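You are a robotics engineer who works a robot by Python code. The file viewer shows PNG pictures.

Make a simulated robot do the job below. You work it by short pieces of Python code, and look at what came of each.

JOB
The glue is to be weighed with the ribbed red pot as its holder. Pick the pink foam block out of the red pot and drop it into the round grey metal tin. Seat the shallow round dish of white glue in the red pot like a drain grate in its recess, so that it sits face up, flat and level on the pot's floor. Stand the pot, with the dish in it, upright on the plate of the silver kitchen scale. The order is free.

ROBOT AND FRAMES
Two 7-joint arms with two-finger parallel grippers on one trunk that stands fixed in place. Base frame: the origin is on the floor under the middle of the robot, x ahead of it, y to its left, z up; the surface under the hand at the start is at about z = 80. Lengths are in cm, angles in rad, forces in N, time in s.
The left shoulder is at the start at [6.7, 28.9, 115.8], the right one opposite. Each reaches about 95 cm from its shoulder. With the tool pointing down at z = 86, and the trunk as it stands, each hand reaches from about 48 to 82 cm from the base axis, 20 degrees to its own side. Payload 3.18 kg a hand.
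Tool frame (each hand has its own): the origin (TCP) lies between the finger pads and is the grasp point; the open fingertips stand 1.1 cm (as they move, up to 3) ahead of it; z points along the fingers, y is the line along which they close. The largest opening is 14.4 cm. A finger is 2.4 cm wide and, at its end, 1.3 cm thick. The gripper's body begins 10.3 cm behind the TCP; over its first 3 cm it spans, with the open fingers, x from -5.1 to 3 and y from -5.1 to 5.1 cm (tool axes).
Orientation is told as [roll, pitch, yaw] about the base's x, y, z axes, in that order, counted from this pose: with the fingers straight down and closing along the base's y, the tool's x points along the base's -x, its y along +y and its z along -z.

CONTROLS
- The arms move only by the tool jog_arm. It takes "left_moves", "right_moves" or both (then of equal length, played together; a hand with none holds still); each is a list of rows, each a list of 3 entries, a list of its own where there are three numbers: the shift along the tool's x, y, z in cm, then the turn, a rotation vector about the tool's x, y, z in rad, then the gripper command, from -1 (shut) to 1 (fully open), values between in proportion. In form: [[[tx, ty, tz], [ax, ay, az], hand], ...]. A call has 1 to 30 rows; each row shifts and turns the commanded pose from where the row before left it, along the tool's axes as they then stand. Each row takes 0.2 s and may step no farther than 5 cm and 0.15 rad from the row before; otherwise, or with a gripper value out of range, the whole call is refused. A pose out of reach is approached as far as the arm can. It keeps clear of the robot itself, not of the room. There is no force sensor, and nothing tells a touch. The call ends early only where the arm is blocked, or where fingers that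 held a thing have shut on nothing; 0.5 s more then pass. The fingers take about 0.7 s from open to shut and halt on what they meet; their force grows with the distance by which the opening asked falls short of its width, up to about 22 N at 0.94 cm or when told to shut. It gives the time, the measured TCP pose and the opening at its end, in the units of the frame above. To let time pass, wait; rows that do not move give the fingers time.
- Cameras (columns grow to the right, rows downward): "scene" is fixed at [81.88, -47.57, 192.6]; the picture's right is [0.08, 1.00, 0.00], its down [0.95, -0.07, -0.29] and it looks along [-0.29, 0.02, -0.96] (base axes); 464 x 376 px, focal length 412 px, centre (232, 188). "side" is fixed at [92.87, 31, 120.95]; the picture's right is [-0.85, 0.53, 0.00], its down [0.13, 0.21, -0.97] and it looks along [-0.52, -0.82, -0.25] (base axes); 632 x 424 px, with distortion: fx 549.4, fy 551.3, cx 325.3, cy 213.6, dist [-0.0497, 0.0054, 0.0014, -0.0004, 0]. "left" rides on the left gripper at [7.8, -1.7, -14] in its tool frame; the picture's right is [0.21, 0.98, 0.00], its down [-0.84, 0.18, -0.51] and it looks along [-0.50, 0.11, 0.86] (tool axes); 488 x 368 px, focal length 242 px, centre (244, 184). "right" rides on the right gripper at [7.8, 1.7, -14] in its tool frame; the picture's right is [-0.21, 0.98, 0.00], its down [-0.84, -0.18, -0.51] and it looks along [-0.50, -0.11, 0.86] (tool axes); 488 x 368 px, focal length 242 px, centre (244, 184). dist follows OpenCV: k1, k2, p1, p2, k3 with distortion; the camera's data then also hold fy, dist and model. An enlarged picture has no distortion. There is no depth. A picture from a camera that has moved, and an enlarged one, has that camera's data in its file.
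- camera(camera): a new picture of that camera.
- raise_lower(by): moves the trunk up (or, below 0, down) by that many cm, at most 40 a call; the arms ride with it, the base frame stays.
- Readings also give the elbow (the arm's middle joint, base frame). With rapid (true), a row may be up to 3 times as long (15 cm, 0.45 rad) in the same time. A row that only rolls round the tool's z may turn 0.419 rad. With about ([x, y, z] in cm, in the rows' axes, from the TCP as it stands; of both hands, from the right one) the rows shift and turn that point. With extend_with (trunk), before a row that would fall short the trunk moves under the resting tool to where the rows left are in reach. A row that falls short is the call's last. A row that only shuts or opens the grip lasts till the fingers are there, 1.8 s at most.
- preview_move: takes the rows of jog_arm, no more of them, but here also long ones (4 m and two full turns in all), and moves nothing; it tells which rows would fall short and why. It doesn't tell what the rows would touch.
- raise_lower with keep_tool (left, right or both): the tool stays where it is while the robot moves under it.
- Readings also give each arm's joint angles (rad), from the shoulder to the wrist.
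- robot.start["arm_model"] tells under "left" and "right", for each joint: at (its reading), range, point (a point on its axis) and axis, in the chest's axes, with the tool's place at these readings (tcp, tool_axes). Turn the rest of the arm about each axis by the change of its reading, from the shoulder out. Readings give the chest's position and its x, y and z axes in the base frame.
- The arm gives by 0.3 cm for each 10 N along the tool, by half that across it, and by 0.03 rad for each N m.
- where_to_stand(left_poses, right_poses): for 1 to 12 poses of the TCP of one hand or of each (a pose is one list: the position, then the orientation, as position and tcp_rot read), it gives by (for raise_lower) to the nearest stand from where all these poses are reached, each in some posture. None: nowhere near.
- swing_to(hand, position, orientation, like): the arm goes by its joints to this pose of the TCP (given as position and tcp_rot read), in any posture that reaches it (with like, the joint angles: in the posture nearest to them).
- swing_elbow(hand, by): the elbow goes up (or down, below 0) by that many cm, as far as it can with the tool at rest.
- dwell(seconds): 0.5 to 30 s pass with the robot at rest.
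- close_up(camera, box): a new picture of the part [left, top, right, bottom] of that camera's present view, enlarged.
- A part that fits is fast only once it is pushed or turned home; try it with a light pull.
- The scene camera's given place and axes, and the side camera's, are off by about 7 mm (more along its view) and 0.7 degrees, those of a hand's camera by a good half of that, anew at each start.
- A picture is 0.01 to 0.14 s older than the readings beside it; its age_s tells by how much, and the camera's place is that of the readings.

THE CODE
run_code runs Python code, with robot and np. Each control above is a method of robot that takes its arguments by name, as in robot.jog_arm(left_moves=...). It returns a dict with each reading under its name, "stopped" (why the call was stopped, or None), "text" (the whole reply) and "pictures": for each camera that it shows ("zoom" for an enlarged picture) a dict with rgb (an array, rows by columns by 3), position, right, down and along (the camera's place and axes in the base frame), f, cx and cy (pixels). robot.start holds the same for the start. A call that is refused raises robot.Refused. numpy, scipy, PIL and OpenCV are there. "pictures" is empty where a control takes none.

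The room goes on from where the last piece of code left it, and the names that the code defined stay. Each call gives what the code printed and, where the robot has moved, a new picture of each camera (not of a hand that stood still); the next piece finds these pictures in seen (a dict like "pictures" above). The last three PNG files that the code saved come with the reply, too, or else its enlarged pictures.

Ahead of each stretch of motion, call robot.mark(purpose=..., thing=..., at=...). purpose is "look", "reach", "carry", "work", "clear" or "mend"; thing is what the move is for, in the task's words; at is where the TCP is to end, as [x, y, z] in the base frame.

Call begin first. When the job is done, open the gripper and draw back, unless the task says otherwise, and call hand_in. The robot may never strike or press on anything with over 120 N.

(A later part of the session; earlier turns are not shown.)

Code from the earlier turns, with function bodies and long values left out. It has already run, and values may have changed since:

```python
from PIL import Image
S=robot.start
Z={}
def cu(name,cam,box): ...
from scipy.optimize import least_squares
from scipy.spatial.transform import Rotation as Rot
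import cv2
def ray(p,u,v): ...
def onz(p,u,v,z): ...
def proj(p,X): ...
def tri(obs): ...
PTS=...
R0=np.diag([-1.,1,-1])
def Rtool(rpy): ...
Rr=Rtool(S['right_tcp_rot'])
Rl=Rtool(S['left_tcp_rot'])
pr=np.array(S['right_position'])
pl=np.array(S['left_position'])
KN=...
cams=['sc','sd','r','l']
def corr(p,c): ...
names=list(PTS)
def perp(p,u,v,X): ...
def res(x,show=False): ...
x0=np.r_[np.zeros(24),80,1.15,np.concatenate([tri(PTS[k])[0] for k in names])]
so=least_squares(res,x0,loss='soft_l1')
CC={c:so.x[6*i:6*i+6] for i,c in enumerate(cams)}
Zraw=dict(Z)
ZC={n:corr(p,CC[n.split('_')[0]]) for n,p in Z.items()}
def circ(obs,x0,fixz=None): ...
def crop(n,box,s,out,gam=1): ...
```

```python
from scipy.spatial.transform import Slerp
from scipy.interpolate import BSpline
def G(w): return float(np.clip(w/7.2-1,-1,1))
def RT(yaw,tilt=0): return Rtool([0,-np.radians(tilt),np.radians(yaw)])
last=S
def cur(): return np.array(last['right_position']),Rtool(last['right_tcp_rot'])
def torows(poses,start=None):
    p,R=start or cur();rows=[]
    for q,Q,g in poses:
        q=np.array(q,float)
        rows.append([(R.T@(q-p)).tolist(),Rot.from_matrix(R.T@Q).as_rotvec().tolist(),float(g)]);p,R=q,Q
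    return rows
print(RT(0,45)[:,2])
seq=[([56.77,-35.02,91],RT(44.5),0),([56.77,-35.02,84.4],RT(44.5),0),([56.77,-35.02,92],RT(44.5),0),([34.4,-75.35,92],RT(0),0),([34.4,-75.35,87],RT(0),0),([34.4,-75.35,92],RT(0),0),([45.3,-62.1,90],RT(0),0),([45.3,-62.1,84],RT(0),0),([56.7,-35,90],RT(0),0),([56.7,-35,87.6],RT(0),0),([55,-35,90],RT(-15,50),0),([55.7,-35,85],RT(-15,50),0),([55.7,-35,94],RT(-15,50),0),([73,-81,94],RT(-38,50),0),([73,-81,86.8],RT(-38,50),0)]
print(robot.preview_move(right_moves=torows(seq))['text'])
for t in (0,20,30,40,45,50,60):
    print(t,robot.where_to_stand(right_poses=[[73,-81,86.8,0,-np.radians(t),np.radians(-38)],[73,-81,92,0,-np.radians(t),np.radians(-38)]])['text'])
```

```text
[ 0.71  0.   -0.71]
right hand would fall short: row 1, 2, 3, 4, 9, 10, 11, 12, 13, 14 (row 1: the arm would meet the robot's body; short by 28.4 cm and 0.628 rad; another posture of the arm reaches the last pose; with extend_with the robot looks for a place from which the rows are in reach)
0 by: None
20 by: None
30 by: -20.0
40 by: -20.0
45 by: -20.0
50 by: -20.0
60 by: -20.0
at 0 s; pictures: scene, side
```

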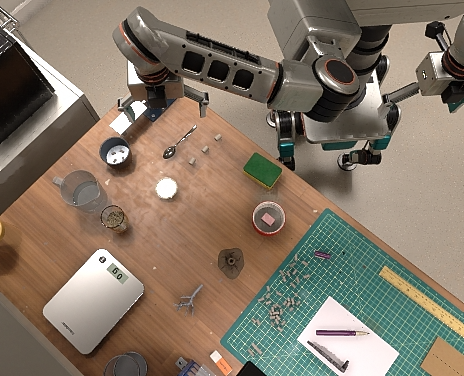

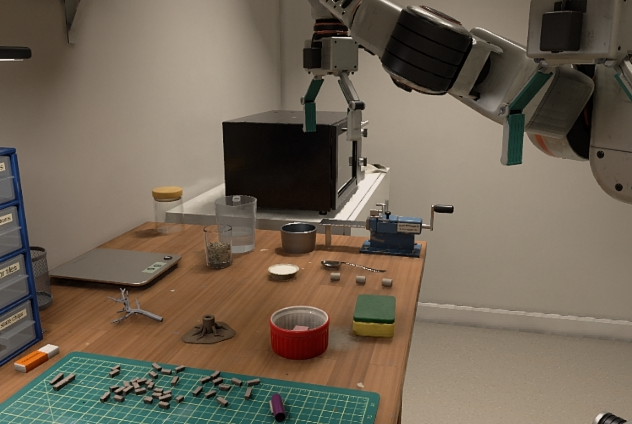

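```python
AM=S['arm_model']
def fk(q,st=None,h='right'):
    st=st or last;m=AM[h];Rc=np.array(st['chest axes']).T;pc=np.array(st['chest position'])
    R=np.eye(3);t=np.zeros(3);pts=[]
    for i in range(7):
        a=np.array(m['axis'][i]);a=a/np.linalg.norm(a);p=np.array(m['point'][i])
        pts.append(pc+Rc@(R@p+t))
        Ri=Rot.from_rotvec(a*(q[i]-m['at'][i])).as_matrix()
        t=R@(p-Ri@p)+t;R=R@Ri
    return pc+Rc@(R@np.array(m['tcp'])+t),Rc@R@np.array(m['tool_axes']).T,np.array(pts)
q0=np.array(S['right_joint angles']);print(fk(q0))
rg=np.array(AM['right']['range'])
def ik(p,R,qi,st=None,w=.02):
    def f(q):
        a,B,_=fk(q,st);return np.r_[a-p,30*Rot.from_matrix(R.T@B).as_rotvec(),w*(q-qi)]
    s=least_squares(f,np.clip(qi,rg[:,0]+.03,rg[:,1]-.03),bounds=(rg[:,0]+.02,rg[:,1]-.02));return s.x,np.linalg.norm(s.fun[:6])
rng=np.random.default_rng(0)
for i in range(25):
    q,e=ik(np.array([56.77,-35.02,91]),RT(44.5),q0 if i==0 else rng.uniform(rg[:,0],rg[:,1]))
    if e<.1:print(q,fk(q)[2][3],fk(q)[2][5])
for yaw in(44.5,-45.5):
    print(robot.preview_move(right_moves=torows([([56.77,-35.02,91],RT(yaw),0)]))['text'])
    print(robot.where_to_stand(right_poses=[[56.77,-35.02,84.3,0,0,np.radians(yaw)],[34.4,-75.35,87,0,0,0],[45.3,-62.1,84,0,0,0]])['text'])
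print(robot.where_to_stand(right_poses=[[56.77,-35.02,84.3,0,0,.77],[34.4,-75.35,87,0,0,0],[45.3,-62.1,84,0,0,0],[73,-81,86.8,0,-.7,-.66]])['text'])
```

```text
(array([ 37.16, -57.74, 109.12]), array([[-1., -0., -0.],
       [-0.,  1., -0.],
       [ 0., -0., -1.]]), array([[  6.68, -21.63, 115.74],
       [  6.68, -28.93, 115.74],
       [ 17.32, -27.28, 117.57],
       [ 42.38, -26.29, 123.04],
       [ 42.72, -36.68, 127.22],
       [ 37.16, -57.7 , 134.23],
       [ 37.16, -57.7 , 128.73]]))
[-1.01  2.31  0.9   1.72 -1.71  1.47  2.67] [ 30.9  -54.21 126.18] [ 56.77 -35.01 116.11]
[ 1.17  0.82 -0.88  1.72 -2.84  2.5   2.11] [ 31.08 -53.99 105.2 ] [ 56.77 -35.02 116.11]
[ 1.42  0.91 -1.24  1.72  2.2  -2.15  0.74] [ 30.8  -55.96 110.99] [ 56.77 -35.02 116.11]
[-0.77  2.52  0.48  1.72  2.47 -1.14  0.12] [ 31.49 -48.87 133.67] [ 56.76 -35.02 116.11]
[-0.95  2.34  0.81  1.72 -1.64  1.4   2.68] [ 30.99 -53.43 127.74] [ 56.77 -35.01 116.11]
[ 1.05  0.73 -0.67  1.72  2.43 -2.84  1.18] [ 31.37 -51.82 101.56] [ 56.77 -35.02 116.11]
[ 1.3   0.88 -1.07  1.72  2.22 -2.29  0.82] [ 30.9  -55.29 108.45] [ 56.77 -35.02 116.11]
[ 2.32  0.69 -2.55  1.72 -1.43  1.23  2.67] [ 31.28 -50.8  131.6 ] [ 56.77 -35.01 116.11]
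[-1.13  2.26  1.09  1.72  2.24 -1.6   0.46] [ 30.78 -55.37 123.15] [ 56.77 -35.02 116.11]
right hand would fall short: row 1 (row 1: the arm would meet the robot's body; short by 28.4 cm and 0.628 rad; another posture of the arm reaches the last pose; with extend_with the robot looks for a place from which the rows are in reach)
by: 0.0
right hand would fall short: row 1 (row 1: the arm would meet the robot's body; short by 27.4 cm and 0.611 rad; another posture of the arm reaches the last pose; with extend_with the robot looks for a place from which the rows are in reach)
by: 0.0
by: -20.0
at 0 s; pictures: scene, side
```

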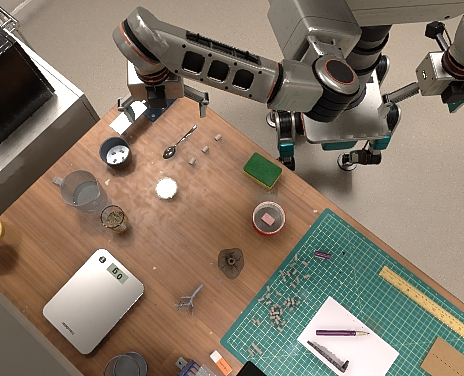

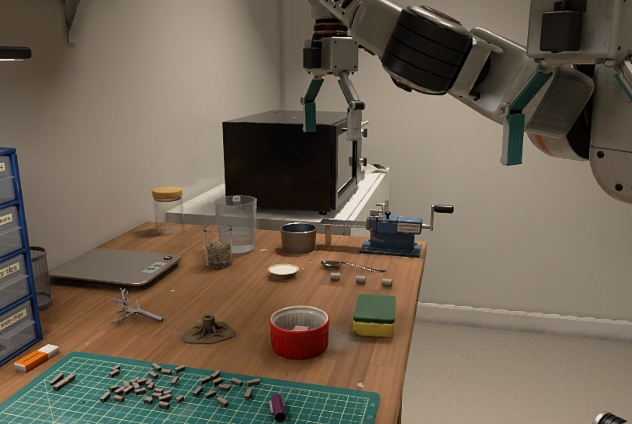

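```python
def ik3(p,R,qi,q3):
    def f(q):
        a,B,_=fk(q);return np.r_[a-p,30*Rot.from_matrix(R.T@B).as_rotvec(),3*(q[2]-q3)]
    s=least_squares(f,np.clip(qi,rg[:,0]+.03,rg[:,1]-.03),bounds=(rg[:,0]+.02,rg[:,1]-.02));return s.x,np.linalg.norm(s.fun)
for yaw in(44.5,134.5,224.5,-45.5):
  for q3 in(2.3,1.6,-.9,-1.3,-1.7,-2.1):
    found=[]
    for w in([-2,1.7,1],[2,-1.7,1],[-2,1.7,-1.5],[2,-1.7,-1.5],[0,1.7,0]):
        q,e=ik3(np.array([56.77,-35.02,96]),RT(yaw),np.r_[1.7,.8 if q3<0 else -.3,q3,1.7,w],q3)
        if e<.1 and not any(np.allclose(q,f,atol=.05) for f in found):
            found.append(q)
            P=np.array([fk(q0+(q-q0)*t)[0] for t in np.linspace(0,1,21)]);tl=max(np.degrees(np.arccos(-fk(q0+(q-q0)*t)[1][2,2]*.9999)) for t in np.linspace(0,1,21))
            print(yaw,q,'elbow',fk(q)[2][3],'len %.0f minz %.0f tilt %.0f'%(np.linalg.norm(np.diff(P,axis=0),axis=1).sum(),P[:,2].min(),tl))
```

```text
44.5 [ 1.3   0.83 -0.92  1.71 -2.84  2.61  2.05] elbow [ 32.06 -54.15 108.35] len 124 minz 96 tilt 63
44.5 [ 1.29  0.83 -0.9   1.71  2.45 -2.63  1.07] elbow [ 32.1  -54.03 108.1 ] len 203 minz 96 tilt 173
44.5 [ 1.56  0.92 -1.3   1.71 -2.39  2.22  2.36] elbow [ 31.2  -55.98 114.36] len 137 minz 96 tilt 59
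44.5 [ 1.56  0.92 -1.3   1.71  2.33 -2.22  0.79] elbow [ 31.19 -55.99 114.36] len 217 minz 96 tilt 163
44.5 [ 1.85  0.93 -1.7   1.71 -2.07  1.93  2.51] elbow [ 30.54 -56.24 120.19] len 149 minz 96 tilt 56
44.5 [ 1.85  0.93 -1.7   1.71  2.32 -1.93  0.62] elbow [ 30.54 -56.24 120.19] len 229 minz 96 tilt 155
44.5 [ 2.14  0.87 -2.1   1.71 -1.79  1.67  2.59] elbow [ 30.05 -54.97 126.26] len 162 minz 96 tilt 55
44.5 [ 2.14  0.87 -2.1   1.71  2.36 -1.67  0.46] elbow [ 30.04 -54.98 126.26] len 240 minz 96 tilt 148
134.5 [ 1.3   0.83 -0.92  1.71 -2.84  2.61  0.48] elbow [ 32.05 -54.16 108.35] len 124 minz 96 tilt 63
134.5 [ 1.29  0.83 -0.9   1.71  2.45 -2.63 -0.5 ] elbow [ 32.1  -54.03 108.1 ] len 203 minz 96 tilt 173
134.5 [ 1.56  0.92 -1.3   1.71 -2.39  2.22  0.79] elbow [ 31.19 -55.98 114.36] len 137 minz 96 tilt 59
134.5 [ 1.56  0.92 -1.3   1.71  2.33 -2.22 -0.78] elbow [ 31.19 -55.99 114.36] len 217 minz 96 tilt 163
134.5 [ 1.85  0.93 -1.7   1.71 -2.07  1.93  0.94] elbow [ 30.54 -56.24 120.19] len 149 minz 96 tilt 56
134.5 [ 1.85  0.93 -1.7   1.71  2.32 -1.93 -0.95] elbow [ 30.53 -56.24 120.19] len 229 minz 96 tilt 155
134.5 [ 2.14  0.87 -2.1   1.71 -1.79  1.67  1.02] elbow [ 30.04 -54.98 126.26] len 162 minz 96 tilt 55
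134.5 [ 2.14  0.87 -2.1   1.71  2.36 -1.67 -1.11] elbow [ 30.04 -54.98 126.26] len 240 minz 96 tilt 148
224.5 [ 1.3   0.83 -0.92  1.71 -2.84  2.61 -1.09] elbow [ 32.06 -54.15 108.36] len 124 minz 96 tilt 63
224.5 [ 1.29  0.83 -0.9   1.71  2.45 -2.63 -2.07] elbow [ 32.1  -54.03 108.1 ] len 203 minz 96 tilt 173
224.5 [ 1.56  0.92 -1.3   1.71 -2.39  2.22 -0.78] elbow [ 31.2  -55.98 114.36] len 137 minz 96 tilt 59
224.5 [ 1.56  0.92 -1.3   1.71  2.33 -2.22 -2.35] elbow [ 31.19 -55.98 114.36] len 217 minz 96 tilt 163
224.5 [ 1.85  0.93 -1.7   1.71 -2.07  1.93 -0.63] elbow [ 30.54 -56.23 120.19] len 149 minz 96 tilt 56
224.5 [ 1.85  0.93 -1.7   1.71  2.32 -1.93 -2.52] elbow [ 30.54 -56.24 120.19] len 229 minz 96 tilt 155
224.5 [ 2.14  0.87 -2.1   1.71 -1.79  1.67 -0.55] elbow [ 30.05 -54.97 126.26] len 162 minz 96 tilt 55
224.5 [ 2.14  0.87 -2.1   1.71  2.36 -1.67 -2.68] elbow [ 30.04 -54.98 126.26] len 240 minz 96 tilt 148
-45.5 [ 1.3   0.83 -0.92  1.71 -2.84  2.61 -2.66] elbow [ 32.06 -54.15 108.35] len 124 minz 96 tilt 63
-45.5 [ 1.29  0.83 -0.9   1.71  2.45 -2.63  2.64] elbow [ 32.11 -54.03 108.1 ] len 203 minz 96 tilt 173
-45.5 [ 1.56  0.92 -1.3   1.71 -2.39  2.22 -2.36] elbow [ 31.2  -55.98 114.36] len 137 minz 96 tilt 59
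-45.5 [ 1.56  0.92 -1.3   1.71  2.33 -2.22  2.36] elbow [ 31.2  -55.98 114.36] len 217 minz 96 tilt 163
-45.5 [ 1.85  0.93 -1.7   1.71 -2.07  1.93 -2.2 ] elbow [ 30.55 -56.23 120.19] len 149 minz 96 tilt 56
-45.5 [ 1.85  0.93 -1.7   1.71  2.32 -1.93  2.19] elbow [ 30.54 -56.24 120.19] len 229 minz 96 tilt 155
-45.5 [ 2.14  0.87 -2.1   1.71 -1.79  1.67 -2.12] elbow [ 30.05 -54.97 126.26] len 162 minz 96 tilt 55
-45.5 [ 2.14  0.87 -2.1   1.71  2.36 -1.67  2.03] elbow [ 30.05 -54.97 126.26] len 240 minz 96 tilt 148
at 0 s; pictures: none, as the robot has not moved
```

```python
print('oven corner',tri([('sc_0',160/3,272/3),('sd_0',675/2,250/2)]))
print('crank (z 91)',onz(Z['sd_0'],445,208,91))
def RF(yaw,tilt=0): return RT(yaw,tilt)@np.diag([-1.,-1,1])
qs,e=ik3(np.array([56.77,-35.02,96]),RF(44.5),np.array([1.85,.93,-1.7,1.71,-2.07,1.93,-.63]),-1.6)
for t in np.linspace(0,1,11):
    a,B,P=fk(q0+(qs-q0)*t);print(a,B[:,2],P[3],P[5])
q=qs
for p,R in[([56.77,-35.02,84.4],RF(44.5)),([34.4,-75.35,92],RF(-15)),([34.4,-75.35,87],RF(-15)),([45.3,-62.1,84],RF(-15)),([56.7,-35,87.6],RF(-15)),([56,-35,85],RF(-15,50)),([64,-58,92],RF(-26,50)),([73,-81,92],RF(-38,50)),([73,-81,86.8],RF(-38,50))]:
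    q,e=ik(np.array(p),R,q);print(p,q,round(e,2),fk(q)[2][3])
```

```text
oven corner (array([ 23.62, -82.48, 106.18]), [3.87, 3.87])
crank (z 91) [  9.25 -54.47  91.  ]
[ 37.16 -57.74 109.12] [-0. -0. -1.] [ 42.38 -26.29 123.04] [ 37.16 -57.7  134.23]
[ 26.62 -60.35 118.37] [-0.25 -0.16 -0.95] [ 42.34 -29.82 123.65] [ 32.94 -56.31 142.33]
[ 17.12 -57.17 127.88] [-0.51 -0.19 -0.84] [ 42.01 -33.14 124.05] [ 29.88 -52.4  148.97]
[ 10.94 -48.76 136.04] [-0.71 -0.08 -0.7 ] [ 41.45 -36.28 124.23] [ 28.7  -46.74 153.68]
[  9.78 -37.04 141.22] [-0.8   0.13 -0.59] [ 40.69 -39.28 124.15] [ 29.76 -40.32 156.07]
[ 14.18 -24.92 142.2 ] [-0.75  0.37 -0.55] [ 39.75 -42.2  123.81] [ 33.04 -34.24 155.91]
[ 23.21 -15.54 138.5 ] [-0.59  0.56 -0.58] [ 38.6  -45.07 123.2 ] [ 38.07 -29.51 153.15]
[ 34.68 -11.42 130.53] [-0.37  0.62 -0.69] [ 37.18 -47.93 122.35] [ 44.03 -26.96 147.89]
[ 45.73 -13.74 119.57] [-0.16  0.53 -0.83] [ 35.44 -50.78 121.28] [ 49.88 -27.05 140.45]
[ 53.69 -22.17 107.42] [-0.03  0.31 -0.95] [ 33.29 -53.59 120.06] [ 54.48 -29.85 131.31]
[ 56.77 -35.02  96.  ] [ 0. -0. -1.] [ 30.69 -56.3  118.74] [ 56.78 -35.02 121.11]
[56.77, -35.02, 84.4] [ 1.56  0.93 -1.61  1.7  -2.19  1.77 -0.54] 0.0 [ 30.81 -56.25 113.26]
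[34.4, -75.35, 92] [ 1.59  1.78 -1.49  1.56 -2.19  1.95 -0.58] 0.0 [  2.23 -65.19 116.26]
[34.4, -75.35, 87] [ 1.59  1.77 -1.62  1.56 -2.1   1.76 -0.49] 0.0 [  2.43 -65.22 115.84]
[45.3, -62.1, 84] [ 1.55  1.5  -1.64  1.68 -2.11  1.68 -0.06] 0.0 [ 12.19 -65.04 114.94]
[56.7, -35, 87.6] [ 1.6   0.94 -1.59  1.72 -2.19  1.84  0.46] 0.0 [ 30.69 -56.44 114.5 ]
[56, -35, 85] [ 2.17  0.79 -2.55  2.23 -2.84  1.3   1.68] 5.02 [ 31.44 -53.47 126.67]
[64, -58, 92] [ 2.28  1.26 -2.55  1.91 -2.77  1.03  1.27] 0.0 [ 18.66 -63.   121.26]
[73, -81, 92] [ 1.86  1.04 -2.27  0.92 -2.02  0.6   0.77] 0.0 [ 27.17 -59.1  117.98]
[73, -81, 86.8] [ 1.73  1.   -2.25  0.85 -2.02  0.5   0.87] 0.0 [ 28.41 -58.3  115.38]
at 0 s; pictures: none, as the robot has not moved
```

```python
def rpy(R): return Rot.from_matrix(R@R0.T).as_euler('xyz').tolist()
robot.mark(purpose='reach',thing='pink foam block',at=[56.77,-35.02,84.4])
try:
    last=robot.swing_to(hand='right',position=[56.77,-35.02,96],orientation=rpy(RF(44.5)),like=qs.tolist());print(last['text'])
except robot.Refused as e: print('refused',e)
```

```text
time_s: 7.8
left_position: [41.77, -3.31, 111.0]
left_tcp_rot: [-0.002, 0.003, 0.002]
left_gripper_width: 14.39
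left_joint angles: [2.087, 0.119, -1.471, 1.669, -1.813, 2.053, -2.236]
left_elbow: [39.65, 30.3, 131.68]
right_position: [56.81, -35.04, 96.04]
right_tcp_rot: [0.002, 0.001, -2.366]
right_gripper_width: 14.36
right_joint angles: [1.775, 0.937, -1.595, 1.716, -2.15, 1.997, -0.656]
right_elbow: [30.68, -56.42, 118.93]
trunk travel left (down, up): [-24.0, 13.0]
chest position: [4.66, -0.07, 115.95]
chest axes: [[0.9966, 0.0, -0.0821], [0.0, 1.0, 0.0], [0.0821, 0.0, 0.9966]]
at 8 s; pictures: scene, right, side
```

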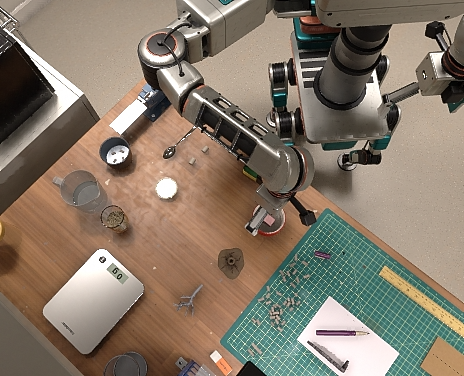

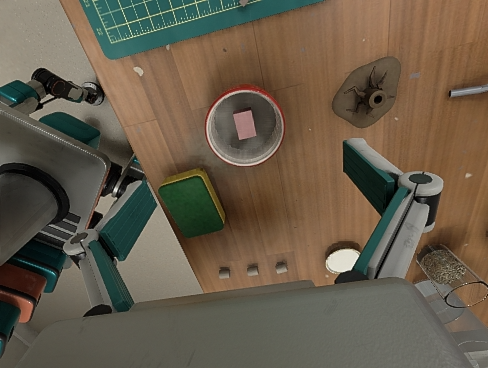

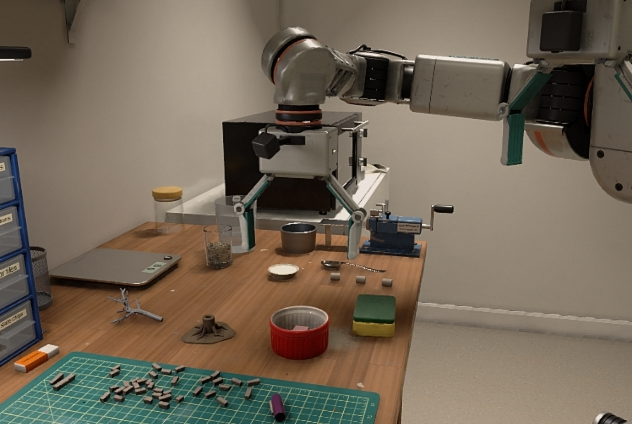

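```python
ct=np.r_[Rr.T@CC['r'][:3],Rr.T@CC['r'][3:]]
def fix(p,k):
    if k=='r':
        R=cur()[1];return corr(p,np.r_[R@ct[:3],R@ct[3:]])
    return corr(p,CC[k])
CAM={'sc':'scene','sd':'side','r':'right','l':'left'}
def ring(c,r,n=48):
    th=np.linspace(0,2*np.pi,n,endpoint=False);return np.c_[c[0]+r*np.cos(th),c[1]+r*np.sin(th),np.full(n,c[2])]
def cu(name,box,pts=None):
    k=name.split('_')[0]
    p=fix(robot.close_up(camera=CAM[k],box=[int(b) for b in box])['pictures']['zoom'],k);Z[name]=p
    im=p['rgb'].copy()
    if pts is not None:
        for u,v in proj(p,np.array(pts)):cv2.circle(im,(int(round(u)),int(round(v))),1,(0,255,255),-1)
    Image.fromarray(im).save(name+'.png');return p
def tips(w=None,e=1.1):
    p,R=cur();w=last['right_gripper_width'] if w is None else w
    return np.array([p+R@[sx*1.2,sy*w/2,e] for sx in(-1,1) for sy in(-1,1)])
B=np.array([tri(PTS[k])[0] for k in['b1','b2','b3','b4']])
cu('r_1',[195,75,295,175],np.r_[B,ring([56.7,-35,84.55],4.49),ring([56.7,-35,81.15],3.73)])
cu('sd_1',[220,190,380,365],np.r_[tips(),B])
seq=[([56.77,-35.02,84.4],RF(44.5),0),([56.77,-35.02,92],RF(44.5),0),([34.4,-75.35,92],RF(-15),0),([34.4,-75.35,87],RF(-15),0),([34.4,-75.35,92],RF(-15),0),([45.3,-62.1,90],RF(-15),0),([45.3,-62.1,84],RF(-15),0),([56.7,-35,90],RF(15),0),([56.7,-35,87.6],RF(15),0)]
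for y0,y1,t in[(20,-25,45),(20,-25,50),(10,-20,45),(0,-28,45),(0,-28,40),(10,-30,40),(10,-30,35)]:
    s2=[([55,-35,90],RF(y0,t),0),([55.7,-35,85],RF(y0,t),0),([55.7,-35,92],RF(y0,t),0),([72.5,-80.5,91],RF(y1,t),0),([72.5,-80.5,86.8],RF(y1,t),0)]
    print(y0,y1,t,robot.preview_move(right_moves=torows(seq+s2))['text'])
```

```text
20 -25 45 every row is in reach
20 -25 50 every row is in reach
10 -20 45 every row is in reach
0 -28 45 right hand would fall short: row 11 (row 11: joint 5 at its end (1 is at the shoulder); short by 4.6 cm and 0.035 rad; another posture of the arm reaches the last pose; with extend_with the robot looks for a place from which the rows are in reach)
0 -28 40 every row is in reach
10 -30 40 every row is in reach
10 -30 35 every row is in reach
at 8 s; pictures: scene, side, r_1.png, sd_1.png
```

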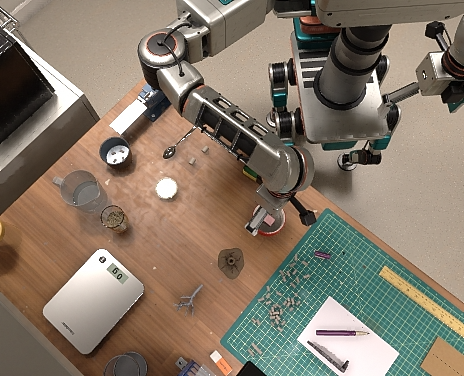

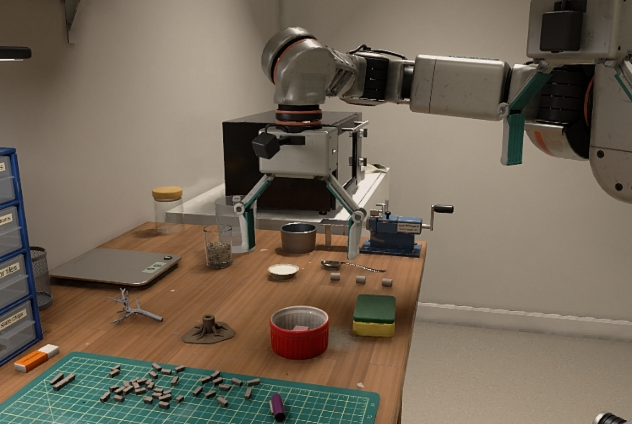

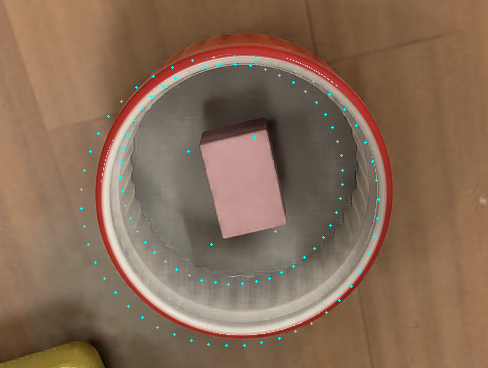

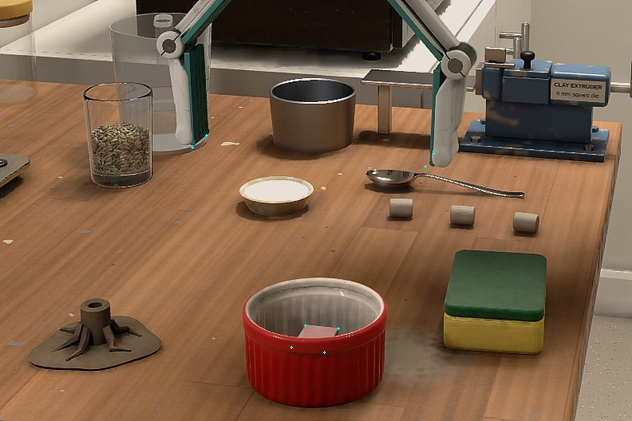

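```python
RAW=dict(Zraw);POSE={n:0 for n in RAW};STATES=[S,last]
def cur_raw(name,box,pts=None):
    k=name.split('_')[0]
    raw=robot.close_up(camera=CAM[k],box=[int(b) for b in box])['pictures']['zoom'];RAW[name]=raw;POSE[name]=len(STATES)-1
    p=fix(raw,k);Z[name]=p;im=p['rgb'].copy()
    if pts is not None:
        for u,v in proj(p,np.array(pts)):cv2.circle(im,(int(round(u)),int(round(v))),1,(0,255,255),-1)
    Image.fromarray(im).save(name+'.png');return raw
a=cur_raw('r_1a',[195,75,295,175]);cur_raw('r_1b',[90,0,260,100]);cur_raw('r_1c',[310,150,488,290])
p,R=cur();print(R.T@(a['position']-p),R.T@a['along'],R.T@a['right']);a=RAW['r_f1'];print(Rr.T@(a['position']-pr),Rr.T@a['along'],Rr.T@a['right'])
```

```text
[  7.75   1.66 -13.93] [-0.49 -0.11  0.86] [-0.21  0.98  0.  ]
[  7.71   1.43 -13.8 ] [-0.5  -0.11  0.86] [-0.21  0.98  0.  ]
at 8 s; pictures: r_1a.png, r_1b.png, r_1c.png
```

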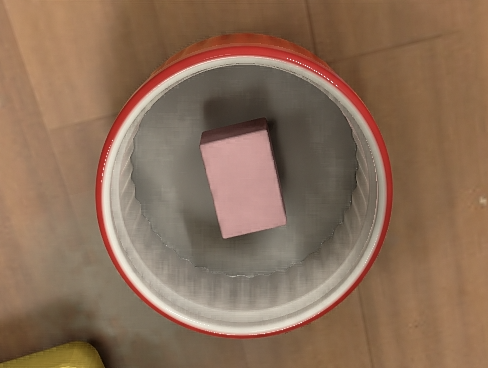

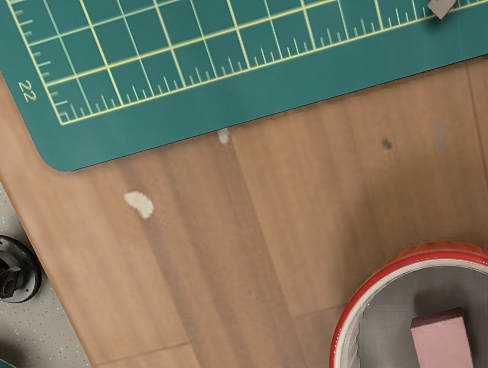

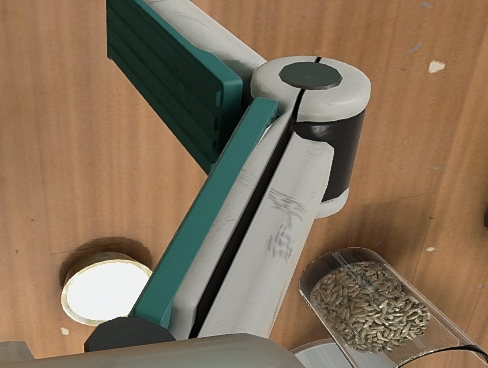

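```python
cur_raw('sd_1a',[215,190,285,265]);cur_raw('sd_1b',[320,195,390,270]);cur_raw('sc_1a',[236,186,298,248]);
```

```text
at 8 s; pictures: sd_1a.png, sd_1b.png, sc_1a.png
```

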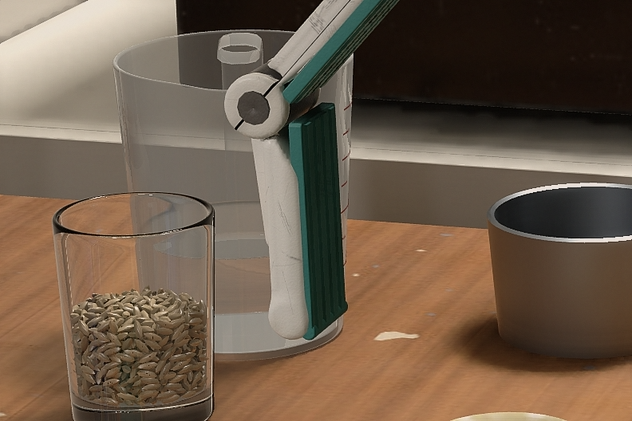

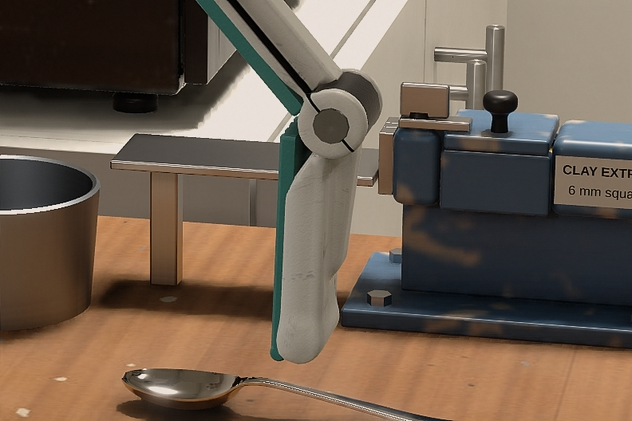

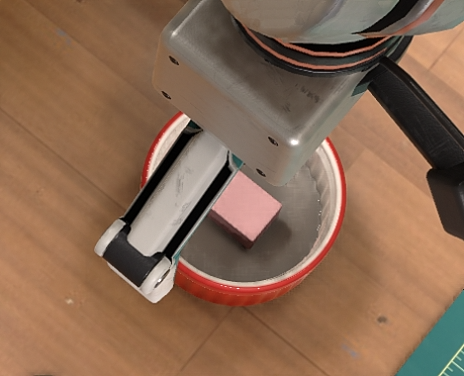

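```python
PTS['b1'].append(('r_1a',222,238.5));PTS['b2'].append(('r_1a',286.5,225));PTS['b3'].append(('r_1a',267.5,129.5));PTS['b4'].append(('r_1a',200,144))
PTS['spot7'].append(('r_1b',139.5,204));PTS['matc'].append(('r_1b',62,124));PTS['spot3'].append(('r_1c',436.5,66.5));PTS['spot1'].append(('r_1c',65,331))
KN+=[('r',(1,1),'sd_1a',310,340),('r',(-1,1),'sd_1a',347,311),('r',(1,-1),'sd_1b',272,360)]
def mount(h):
    s=1 if h=='r' else -1
    al=np.array([-.4962,-.1062*s,.8617]);al/=np.linalg.norm(al);ri=np.array([-.2093*s,.9779,0]);ri-=al*(ri@al);ri/=np.linalg.norm(ri)
    return np.array([7.8,1.7*s,-14]),np.c_[ri,np.cross(al,ri),al]
def handcam(raw,p,R,c,h='r'):
    m,M=mount(h);M=R@Rot.from_rotvec(c[3:]).as_matrix()@M
    q=dict(raw);q['position']=p+R@(m+c[:3]);q['right'],q['down'],q['along']=M.T;return q
def BA():
    global CC,DP,P3,zt
    names=list(PTS);ns=len(STATES)
    def res(x,show=False):
        C={c:x[6*i:6*i+6] for i,c in enumerate(cams)};zt=x[24];hw=x[25];D=x[26:26+6*ns].reshape(-1,6);P=x[26+6*ns:].reshape(-1,3);r=[]
        for c in cams:
            s=1 if c in('sc','sd') else .55
            r+=list(C[c][:3]/(.7*s)/([1,1,2] if c=='sc' else 1))+list(C[c][3:]/(np.radians(.7)*s))
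        r+=[(zt-80)/1.,(hw-1.15)/.1]
        T=[(np.array(st['right_position'])+d[:3],Rot.from_rotvec(d[3:]).as_matrix()@Rtool(st['right_tcp_rot'])) for st,d in zip(STATES,D)]
        for d in D:r+=list(d[:3]/.1)+list(d[3:]/.003)
        cp={n:(handcam(p,*T[POSE[n]],C['r']) if n.startswith('r_') else corr(p,C[n.split('_')[0]])) for n,p in RAW.items()}
        for k,X in zip(names,P):
            es=[perp(cp[n],u,v,X) for n,u,v in PTS[k]]
            for e in es:r+=list(e/.05)
            if k.startswith('spot'): r.append((X[2]-zt)/.03)
            if k.startswith('mat'): r.append((X[2]-zt-.25)/.08)
            if show:print(k,X,np.linalg.norm(es,axis=1))
        for h,(sx,sy),n,u,v in KN:
            p,R=T[POSE[n]] if h=='r' else (pl,Rl)
            e=perp(cp[n],u,v,p+R@[sx*hw,sy*7.19,1.1]);r+=list(e/.07)
            if show:print(h,sx,sy,n,e)
        if show:Z.update(cp)
        return np.array(r)
    x0=np.r_[np.zeros(24),80,1.15,np.zeros(6*ns),np.concatenate([tri(PTS[k])[0] for k in names])]
    so=least_squares(res,x0,loss='soft_l1',x_scale='jac');res(so.x,True);x=so.x
    CC={c:x[6*i:6*i+6] for i,c in enumerate(cams)};DP=x[26:26+6*ns].reshape(-1,6);P3=dict(zip(names,x[26+6*ns:].reshape(-1,3)));zt=x[24]
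    for c in cams:print(c,CC[c][:3],np.degrees(CC[c][3:]))
    print(x[24:26],DP[:,:3],np.degrees(DP[:,3:]))
BA()
def fix(p,k): return handcam(p,*cur(),CC['r']) if k=='r' else corr(p,CC[k])
B=np.array([P3[k] for k in['b1','b2','b3','b4']]);print(B.mean(0))
```

```text
dish [ 45.3  -62.11  81.37] [0.03 0.02 0.03]
spot1 [ 39.96 -63.59  80.01] [0.04 0.01 0.02 0.01]
spot2 [ 36.94 -65.97  80.  ] [0.01 0.01]
spot3 [ 66.85 -66.22  80.01] [0.06 0.04 0.02 0.  ]
spot4 [ 28.3  -71.95  80.01] [0.01 0.01]
spot5 [ 60.12 -42.85  80.01] [0.02 0.02]
T [ 63.73 -79.4   82.06] [0.   0.03 0.03]
lcd1 [ 64.69 -76.78  81.89] [0.09 0.04 0.02]
lcd2 [ 68.84 -72.54  81.91] [0.25 0.08 0.03]
lcd3 [ 70.56 -74.21  81.9 ] [0.04 0.03 0.03]
lcd4 [ 66.37 -78.48  81.82] [0.23 0.09 0.02]
b1 [ 54.93 -35.37  82.55] [0.02 0.03 0.01 0.04]
b2 [ 56.42 -36.9   82.5 ] [0.06 0.04 0.01 0.01]
b3 [ 58.65 -34.72  82.49] [0.02 0.01 0.03]
b4 [ 57.16 -33.18  82.45] [0.03 0.01 0.03]
spot7 [ 55.07 -21.56  79.99] [0.   0.04 0.01 0.01]
matc [ 56.25 -18.15  80.26] [0.02 0.01 0.03 0.01 0.05]
mato [ 61.15 -18.33  80.25] [0.02 0.02 0.02 0.01]
matk [ 67.35 -15.74  80.26] [0.02 0.01 0.01]
matr [ 71.29 -10.87  80.24] [0.03 0.03 0.04]
matk2 [ 72.18 -17.58  80.29] [0.02 0.02 0.04]
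r 1 -1 r_f1 [ 0.02 -0.04]
r -1 -1 r_f1 [0.06 0.03]
r 1 1 r_f2 [-0.02 -0.03]
r -1 1 r_f2 [-0.02 -0.02]
r -1 -1 sd_rg [0.06 0.02]
r 1 -1 sd_rg [ 0.   -0.04]
r -1 1 sd_rg [-0.09 -0.03]
r -1 -1 sc_rg [0.02 0.  ]
r -1 1 sc_rg [-0.05 -0.03]
l -1 -1 sd_lg [0.09 0.02]
l 1 -1 sd_lg [-0.02  0.03]
l 1 -1 l_mat [-0.01  0.01]
l -1 -1 l_mat [0.01 0.01]
r 1 1 sd_1a [ 0.06 -0.01]
r -1 1 sd_1a [-0.03  0.  ]
r 1 -1 sd_1b [-0.11 -0.05]
sc [-0.69  0.45 -2.09] [ 0.16  0.51 -0.44]
sd [ 0.34 -0.23 -0.37] [ 0.37 -0.15  0.39]
r [ 0.38  0.39 -0.57] [0.54 0.31 0.55]
l [ 0.26  0.06 -0.18] [-0.03  0.24  0.26]
[80.01  1.22] [[ 0.05  0.02 -0.12]
 [-0.1   0.08  0.02]] [[-0.05  0.01  0.02]
 [ 0.04 -0.   -0.08]]
[ 56.79 -35.04  82.5 ]
at 8 s; pictures: none, as the robot has not moved
```

```python
def sm(t,a,b):
    s=np.clip((t-a)/(b-a),0,1);return s*s*(3-2*s)
GC=1.
def plan(way,rots=(),grips=()):
    # way: (pos,t0,t1) overlapping legs; rots: (R,t0,t1); grips: (g,t0,t1); times in rows
    p0,Rs=cur();N=max([w[2] for w in list(way)+list(rots)+list(grips)]);out=[]
    for t in range(1,N+1):
        p=p0.copy();pv=p0
        for q,a,b in way:q=np.array(q,float);p+=(q-pv)*sm(t,a,b);pv=q
        R=Rs;Rv=Rs
        for Q,a,b in rots:R=Rot.from_rotvec(Rot.from_matrix(Q@Rv.T).as_rotvec()*sm(t,a,b)).as_matrix()@R;Rv=Q
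        g=gv=GC
        for h,a,b in grips:g+=(h-gv)*np.clip((t-a)/(b-a),0,1);gv=h
        out.append((p,R,float(np.clip(g,-1,1))))
    return out
def go(poses):
    global last,GC
    rows=torows(poses)
    assert max(np.linalg.norm(r[0]) for r in rows)<=5 and max(np.linalg.norm(r[1]) for r in rows)<=.15,(max(np.linalg.norm(r[0]) for r in rows),max(np.linalg.norm(r[1]) for r in rows))
    last=robot.jog_arm(right_moves=rows);GC=rows[-1][2];rep()
def rep(): print(last['stopped'],last['time_s'],last['right_position'],last['right_tcp_rot'],last['right_gripper_width'],last['right_joint angles'],last['right_elbow'],last['chest position'])
def grip(gs):
    global last,GC
    last=robot.jog_arm(right_moves=[[[0,0,0],[0,0,0],float(g)] for g in gs]);GC=gs[-1];rep()
robot.mark(purpose='reach',thing='pink foam block',at=[56.82,-35.07,84.3])
go(plan([([56.82,-35.07,88.5],0,9),([56.82,-35.07,84.3],6,13)],[(RF(44.5),0,6)],[(G(3.6),0,1)]))
cu('r_2',[150,120,340,290],tips(e=3));cu('sd_2',[240,225,360,365],tips(e=3));
```

```text
None 10.9 [56.86, -35.08, 84.21] [0.002, 0.001, -2.366] 3.6 [1.546, 0.932, -1.602, 1.705, -2.196, 1.761, -0.543] [30.62, -56.42, 113.27] [4.67, -0.07, 115.95]
at 11 s; pictures: scene, right, side, r_2.png, sd_2.png
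```

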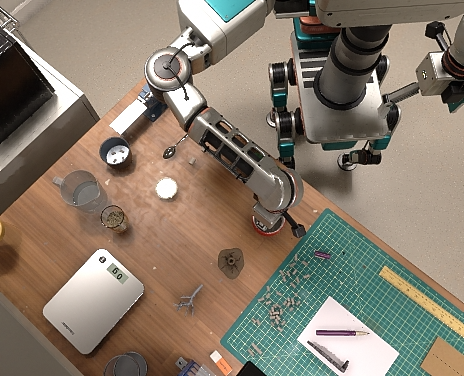

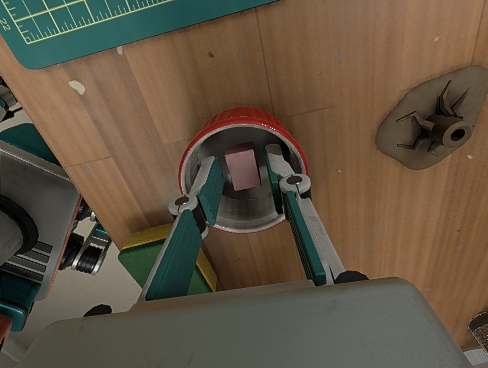

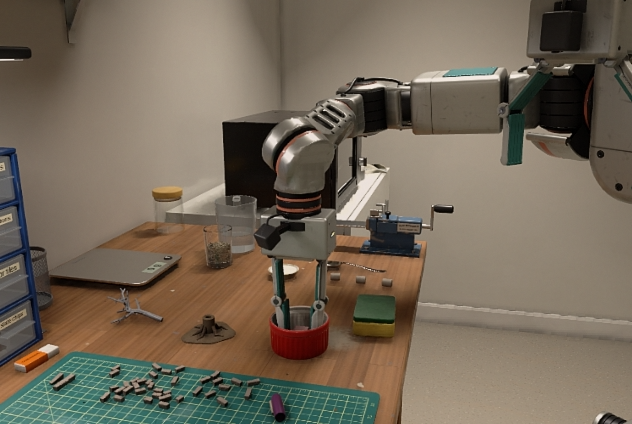

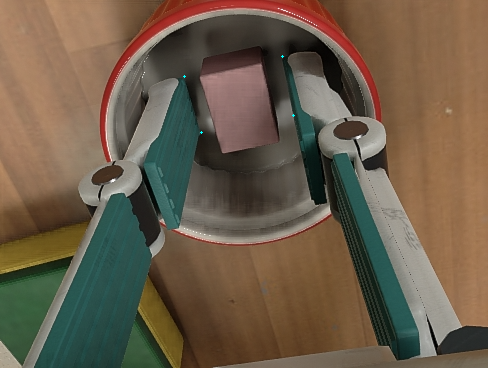

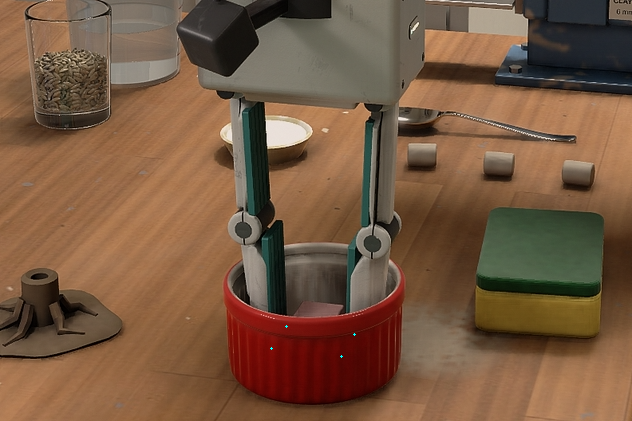

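```python
ZC=Z
tin,_=circ({'sc_tin':[(127.5,182),(319,175),(225,91),(222,267)],'sd_tin':[(192,142),(448,139),(320,102),(320,178)],'r_tin':[(85,150),(393,225),(190,39),(288,344)]},[34.4,-75.3,85,4.1]);print(tin)
grip([G(1.5)])
assert 1.7<last['right_gripper_width']<2.4
robot.mark(purpose='carry',thing='pink foam block',at=[tin[0],tin[1],87.3])
go(plan([([56.82,-35.07,91.5],0,6),([tin[0],tin[1],91.5],4,19),([tin[0],tin[1],87.3],17,23)],[(RF(-15),4,19)]))
cu('r_3',[150,90,340,260]);cu('sd_3',[255,170,345,260]);
```

```text
[ 34.4  -75.39  85.04   4.19]
None 11.4 [56.86, -35.09, 84.2] [0.002, 0.001, -2.366] 2.18 [1.546, 0.932, -1.602, 1.705, -2.196, 1.761, -0.541] [30.62, -56.42, 113.27] [4.67, -0.07, 115.95]
None 16.4 [34.49, -75.53, 87.34] [-0.004, -0.004, 2.879] 2.18 [1.653, 1.773, -1.662, 1.552, -2.121, 1.787, -0.517] [2.58, -65.18, 115.7] [4.67, -0.07, 115.94]
at 16 s; pictures: scene, right, side, r_3.png, sd_3.png
```

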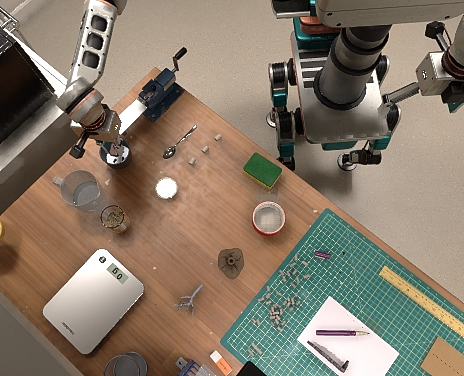

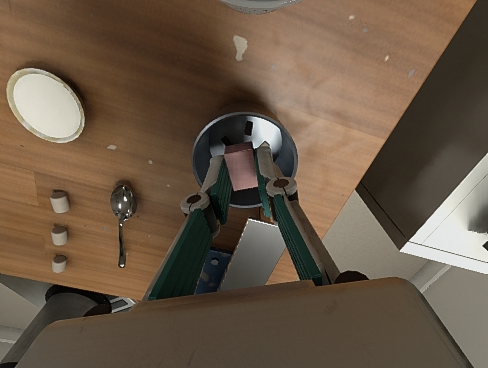

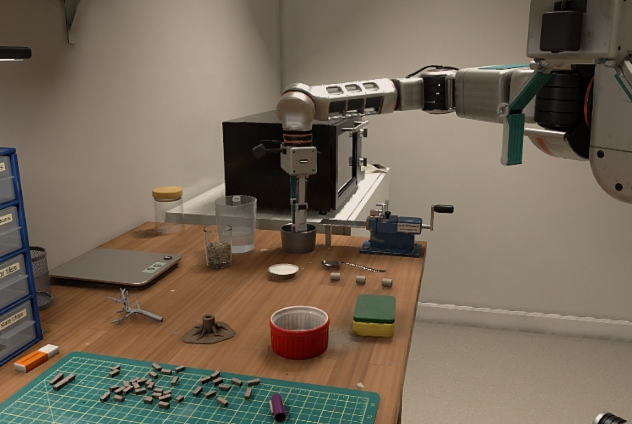

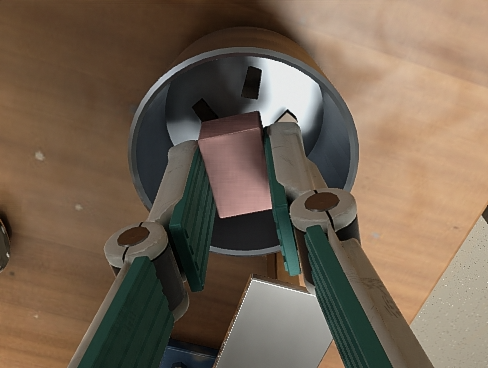

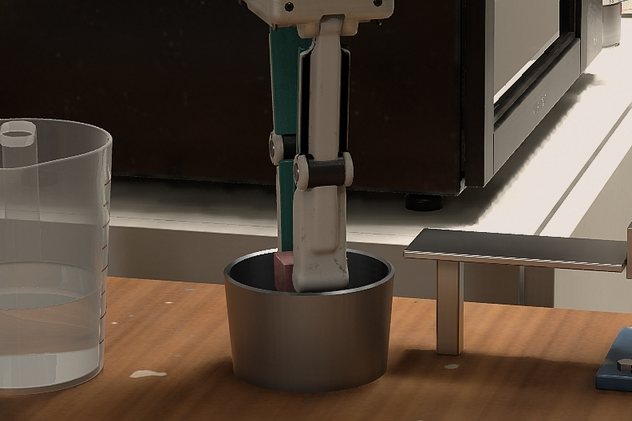

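```python
dish,_=circ({'sc_dish':[(164,189),(304,188),(234,122),(234,255)],'sd_dish':[(211,198),(428.5,195),(320,157.5),(320,236)],'r_dish':[(148,181),(349,183),(248,88),(249,276)]},[45.3,-62.1,81.4,3.1]);print(dish)
robot.mark(purpose='clear',thing='pink foam block',at=[34.4,-75.4,90.5])
grip([G(3.6)])
robot.mark(purpose='reach',thing='dish of white glue',at=[dish[0],dish[1],83.7])
p,_=cur()
go(plan([([p[0],p[1],90.8],0,4),([dish[0],dish[1],90.8],3,12),([dish[0],dish[1],85.6],8,15)],[(RF(30),3,13)],[(G(7.6),4,8)]))
cu('r_4',[150,90,340,240],np.r_[tips(e=2.75),ring(dish,dish[3])]);cu('sd_4',[243,225,323,295],tips(e=2.75));cu('sc_4',[86,122,146,182]);
```

```text
[ 45.33 -62.1   81.43   3.09]
None 16.9 [34.48, -75.53, 87.33] [-0.004, -0.004, 2.879] 3.65 [1.653, 1.773, -1.663, 1.552, -2.121, 1.785, -0.517] [2.58, -65.18, 115.7] [4.67, -0.07, 115.94]
None 20.3 [45.3, -61.96, 85.69] [0.003, -0.007, -2.615] 7.58 [1.529, 1.51, -1.578, 1.7, -2.136, 1.74, -0.869] [12.37, -64.76, 115.12] [4.7, -0.07, 115.87]
at 20 s; pictures: scene, right, side, r_4.png, sd_4.png, sc_4.png
```

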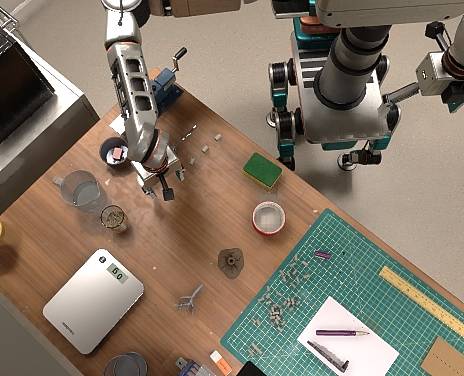

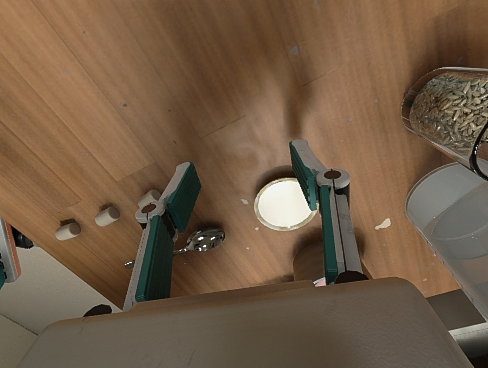

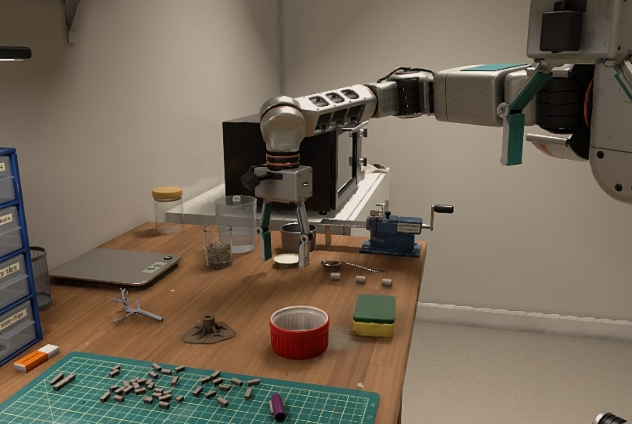

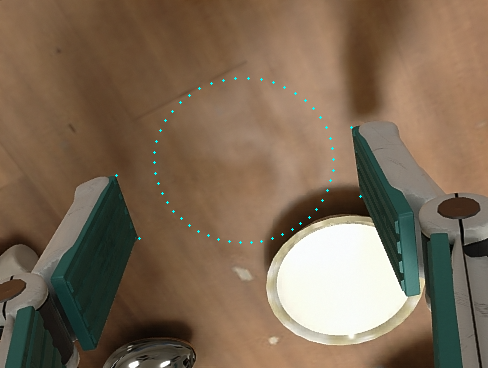

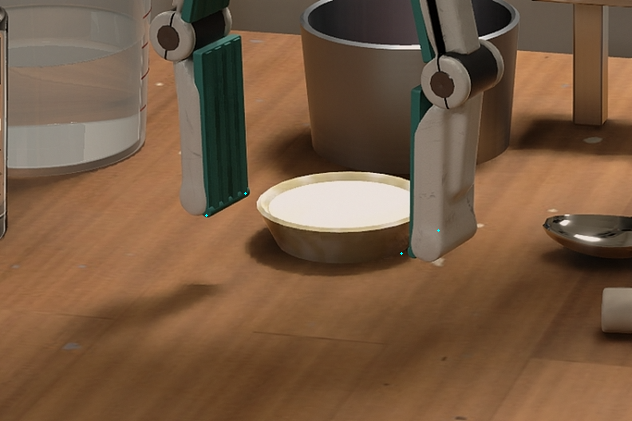

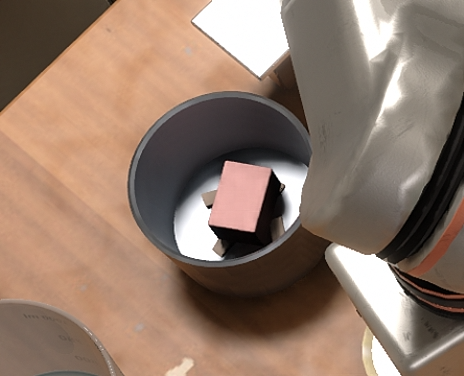

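```python
cu('r_5',[245,165,330,240]);cu('sd_5',[255,235,325,285]);cu('sc_5',[238,188,298,248],ring([56.72,-35.04,84.43],4.49))
print(circ({'r_4':[(266,285),(345,345),(300,229),(350,215),(400,328),(290,329)],'sd_4':[(256,207),(345,171),(345,232),(290,177),(290,227)]},[42,-67,81.4,3.09]))
```

```text
(array([ 41.7 , -67.44,  81.4 ,   3.11]), np.float64(0.11837179892864737))
at 20 s; pictures: r_5.png, sd_5.png, sc_5.png
```

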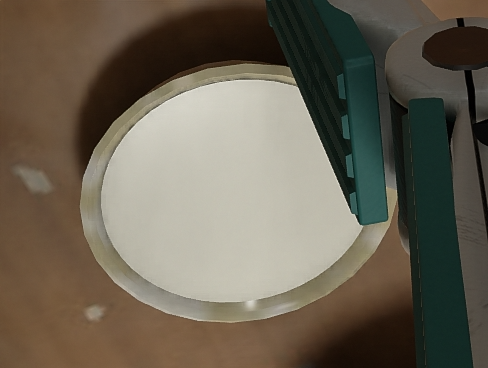

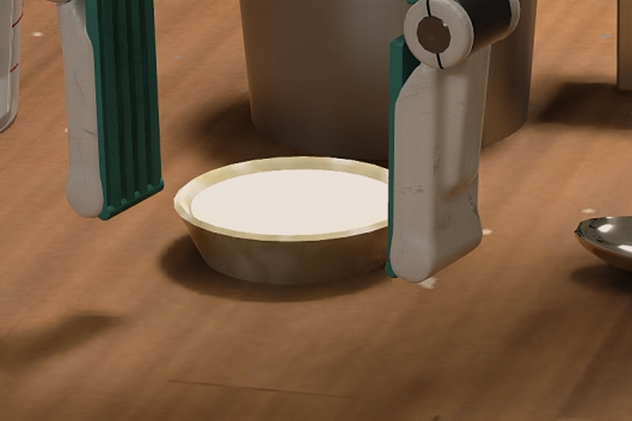

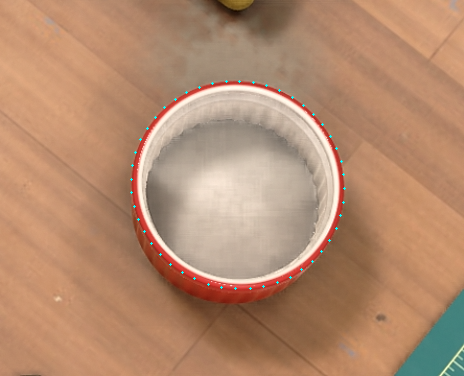

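```python
dish,e=circ({'r_5':[(80,205),(100,140),(150,91),(245,64),(230,322),(130,289),(310,305),(385,235)],'sd_5':[(173.5,202),(295,156),(295,241)]},[41.7,-67.4,81.4,3.09],81.42);print(dish,e)
print('spots',onz(Z['r_5'],33,180,80.01),P3['spot1'],onz(Z['r_5'],95,312,80.01),P3['spot2'])
print('spoon',[onz(Z['r_4'],u,v,80.8) for u,v in[(196,352),(170,339),(130,344),(105,362)]], onz(Z['sd_4'],543,224,80.8))
print('tips',tri([('r_4',352,128),('sd_4',207,217)]),tri([('r_4',116,176),('sd_4',408,256)]),tips(e=2.75))
pot,e=circ({'sc_pot':[(132,184),(344,184),(238,82),(238,287)],'sd_pot':[(153.5,186),(472,182),(313,108)],'l_pot':[(86,160),(160,88)],'r_1a':[(95.5,195),(393.5,195),(245,338)]},[56.7,-35,84.4,4.5]);print(pot,e)
print('pot in',circ({'sc_pot':[(143,184),(333,184),(238,92),(238,278)],'sd_pot':[(168,180),(458,178),(313,115),(313,238)]},[56.7,-35,84.5,4]))
```

```text
[ 41.7  -67.39  81.4    3.06] 0.10977691265773637
spots [ 40.05 -63.74  80.01] [ 39.96 -63.59  80.01] [ 37.07 -66.14  80.01] [ 36.94 -65.97  80.  ]
spoon [array([ 36.04, -62.89,  80.8 ]), array([ 36.41, -61.64,  80.8 ]), array([ 35.61, -60.07,  80.8 ]), array([ 34.25, -59.24,  80.8 ])] [ 36.02 -62.99  80.8 ]
tips (array([ 48.17, -64.72,  82.82]), [0.02, 0.02]) (array([ 44.23, -58.06,  82.75]), [0.07, 0.07]) [[ 42.35 -59.3   82.94]
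 [ 46.15 -65.86  82.96]
 [ 44.42 -58.1   82.92]
 [ 48.23 -64.65  82.94]]
[ 56.72 -35.05  84.43   4.48] 0.10248266259237071
pot in (array([ 56.78, -35.03,  84.57,   4.03]), np.float64(0.08044804530359628))
at 20 s; pictures: none, as the robot has not moved
```

```python
d2,e=circ({'r_5':[(80,205),(100,140),(150,91),(245,64),(230,322),(130,289),(310,305),(385,235)]},[41.7,-67.4,81.4,3.09],81.5);print(d2,e)
robot.mark(purpose='reach',thing='dish of white glue',at=[d2[0],d2[1],84.0])
go(plan([([d2[0],d2[1],85.7],0,6),([d2[0],d2[1],84.0],5,9)],[(RF(30),0,6)]))
cu('r_6',[165,100,325,230]);cu('sd_6',[255,235,325,285],tips(e=2.75));
```

```text
[ 41.8  -67.39  81.4    3.07] 0.05722590384054061
None 22.5 [41.73, -67.29, 83.87] [-0.003, -0.002, -2.615] 7.58 [1.478, 1.604, -1.587, 1.635, -2.073, 1.653, -0.993] [8.78, -65.44, 115.49] [4.7, -0.07, 115.87]
at 23 s; pictures: scene, right, side, r_6.png, sd_6.png
```

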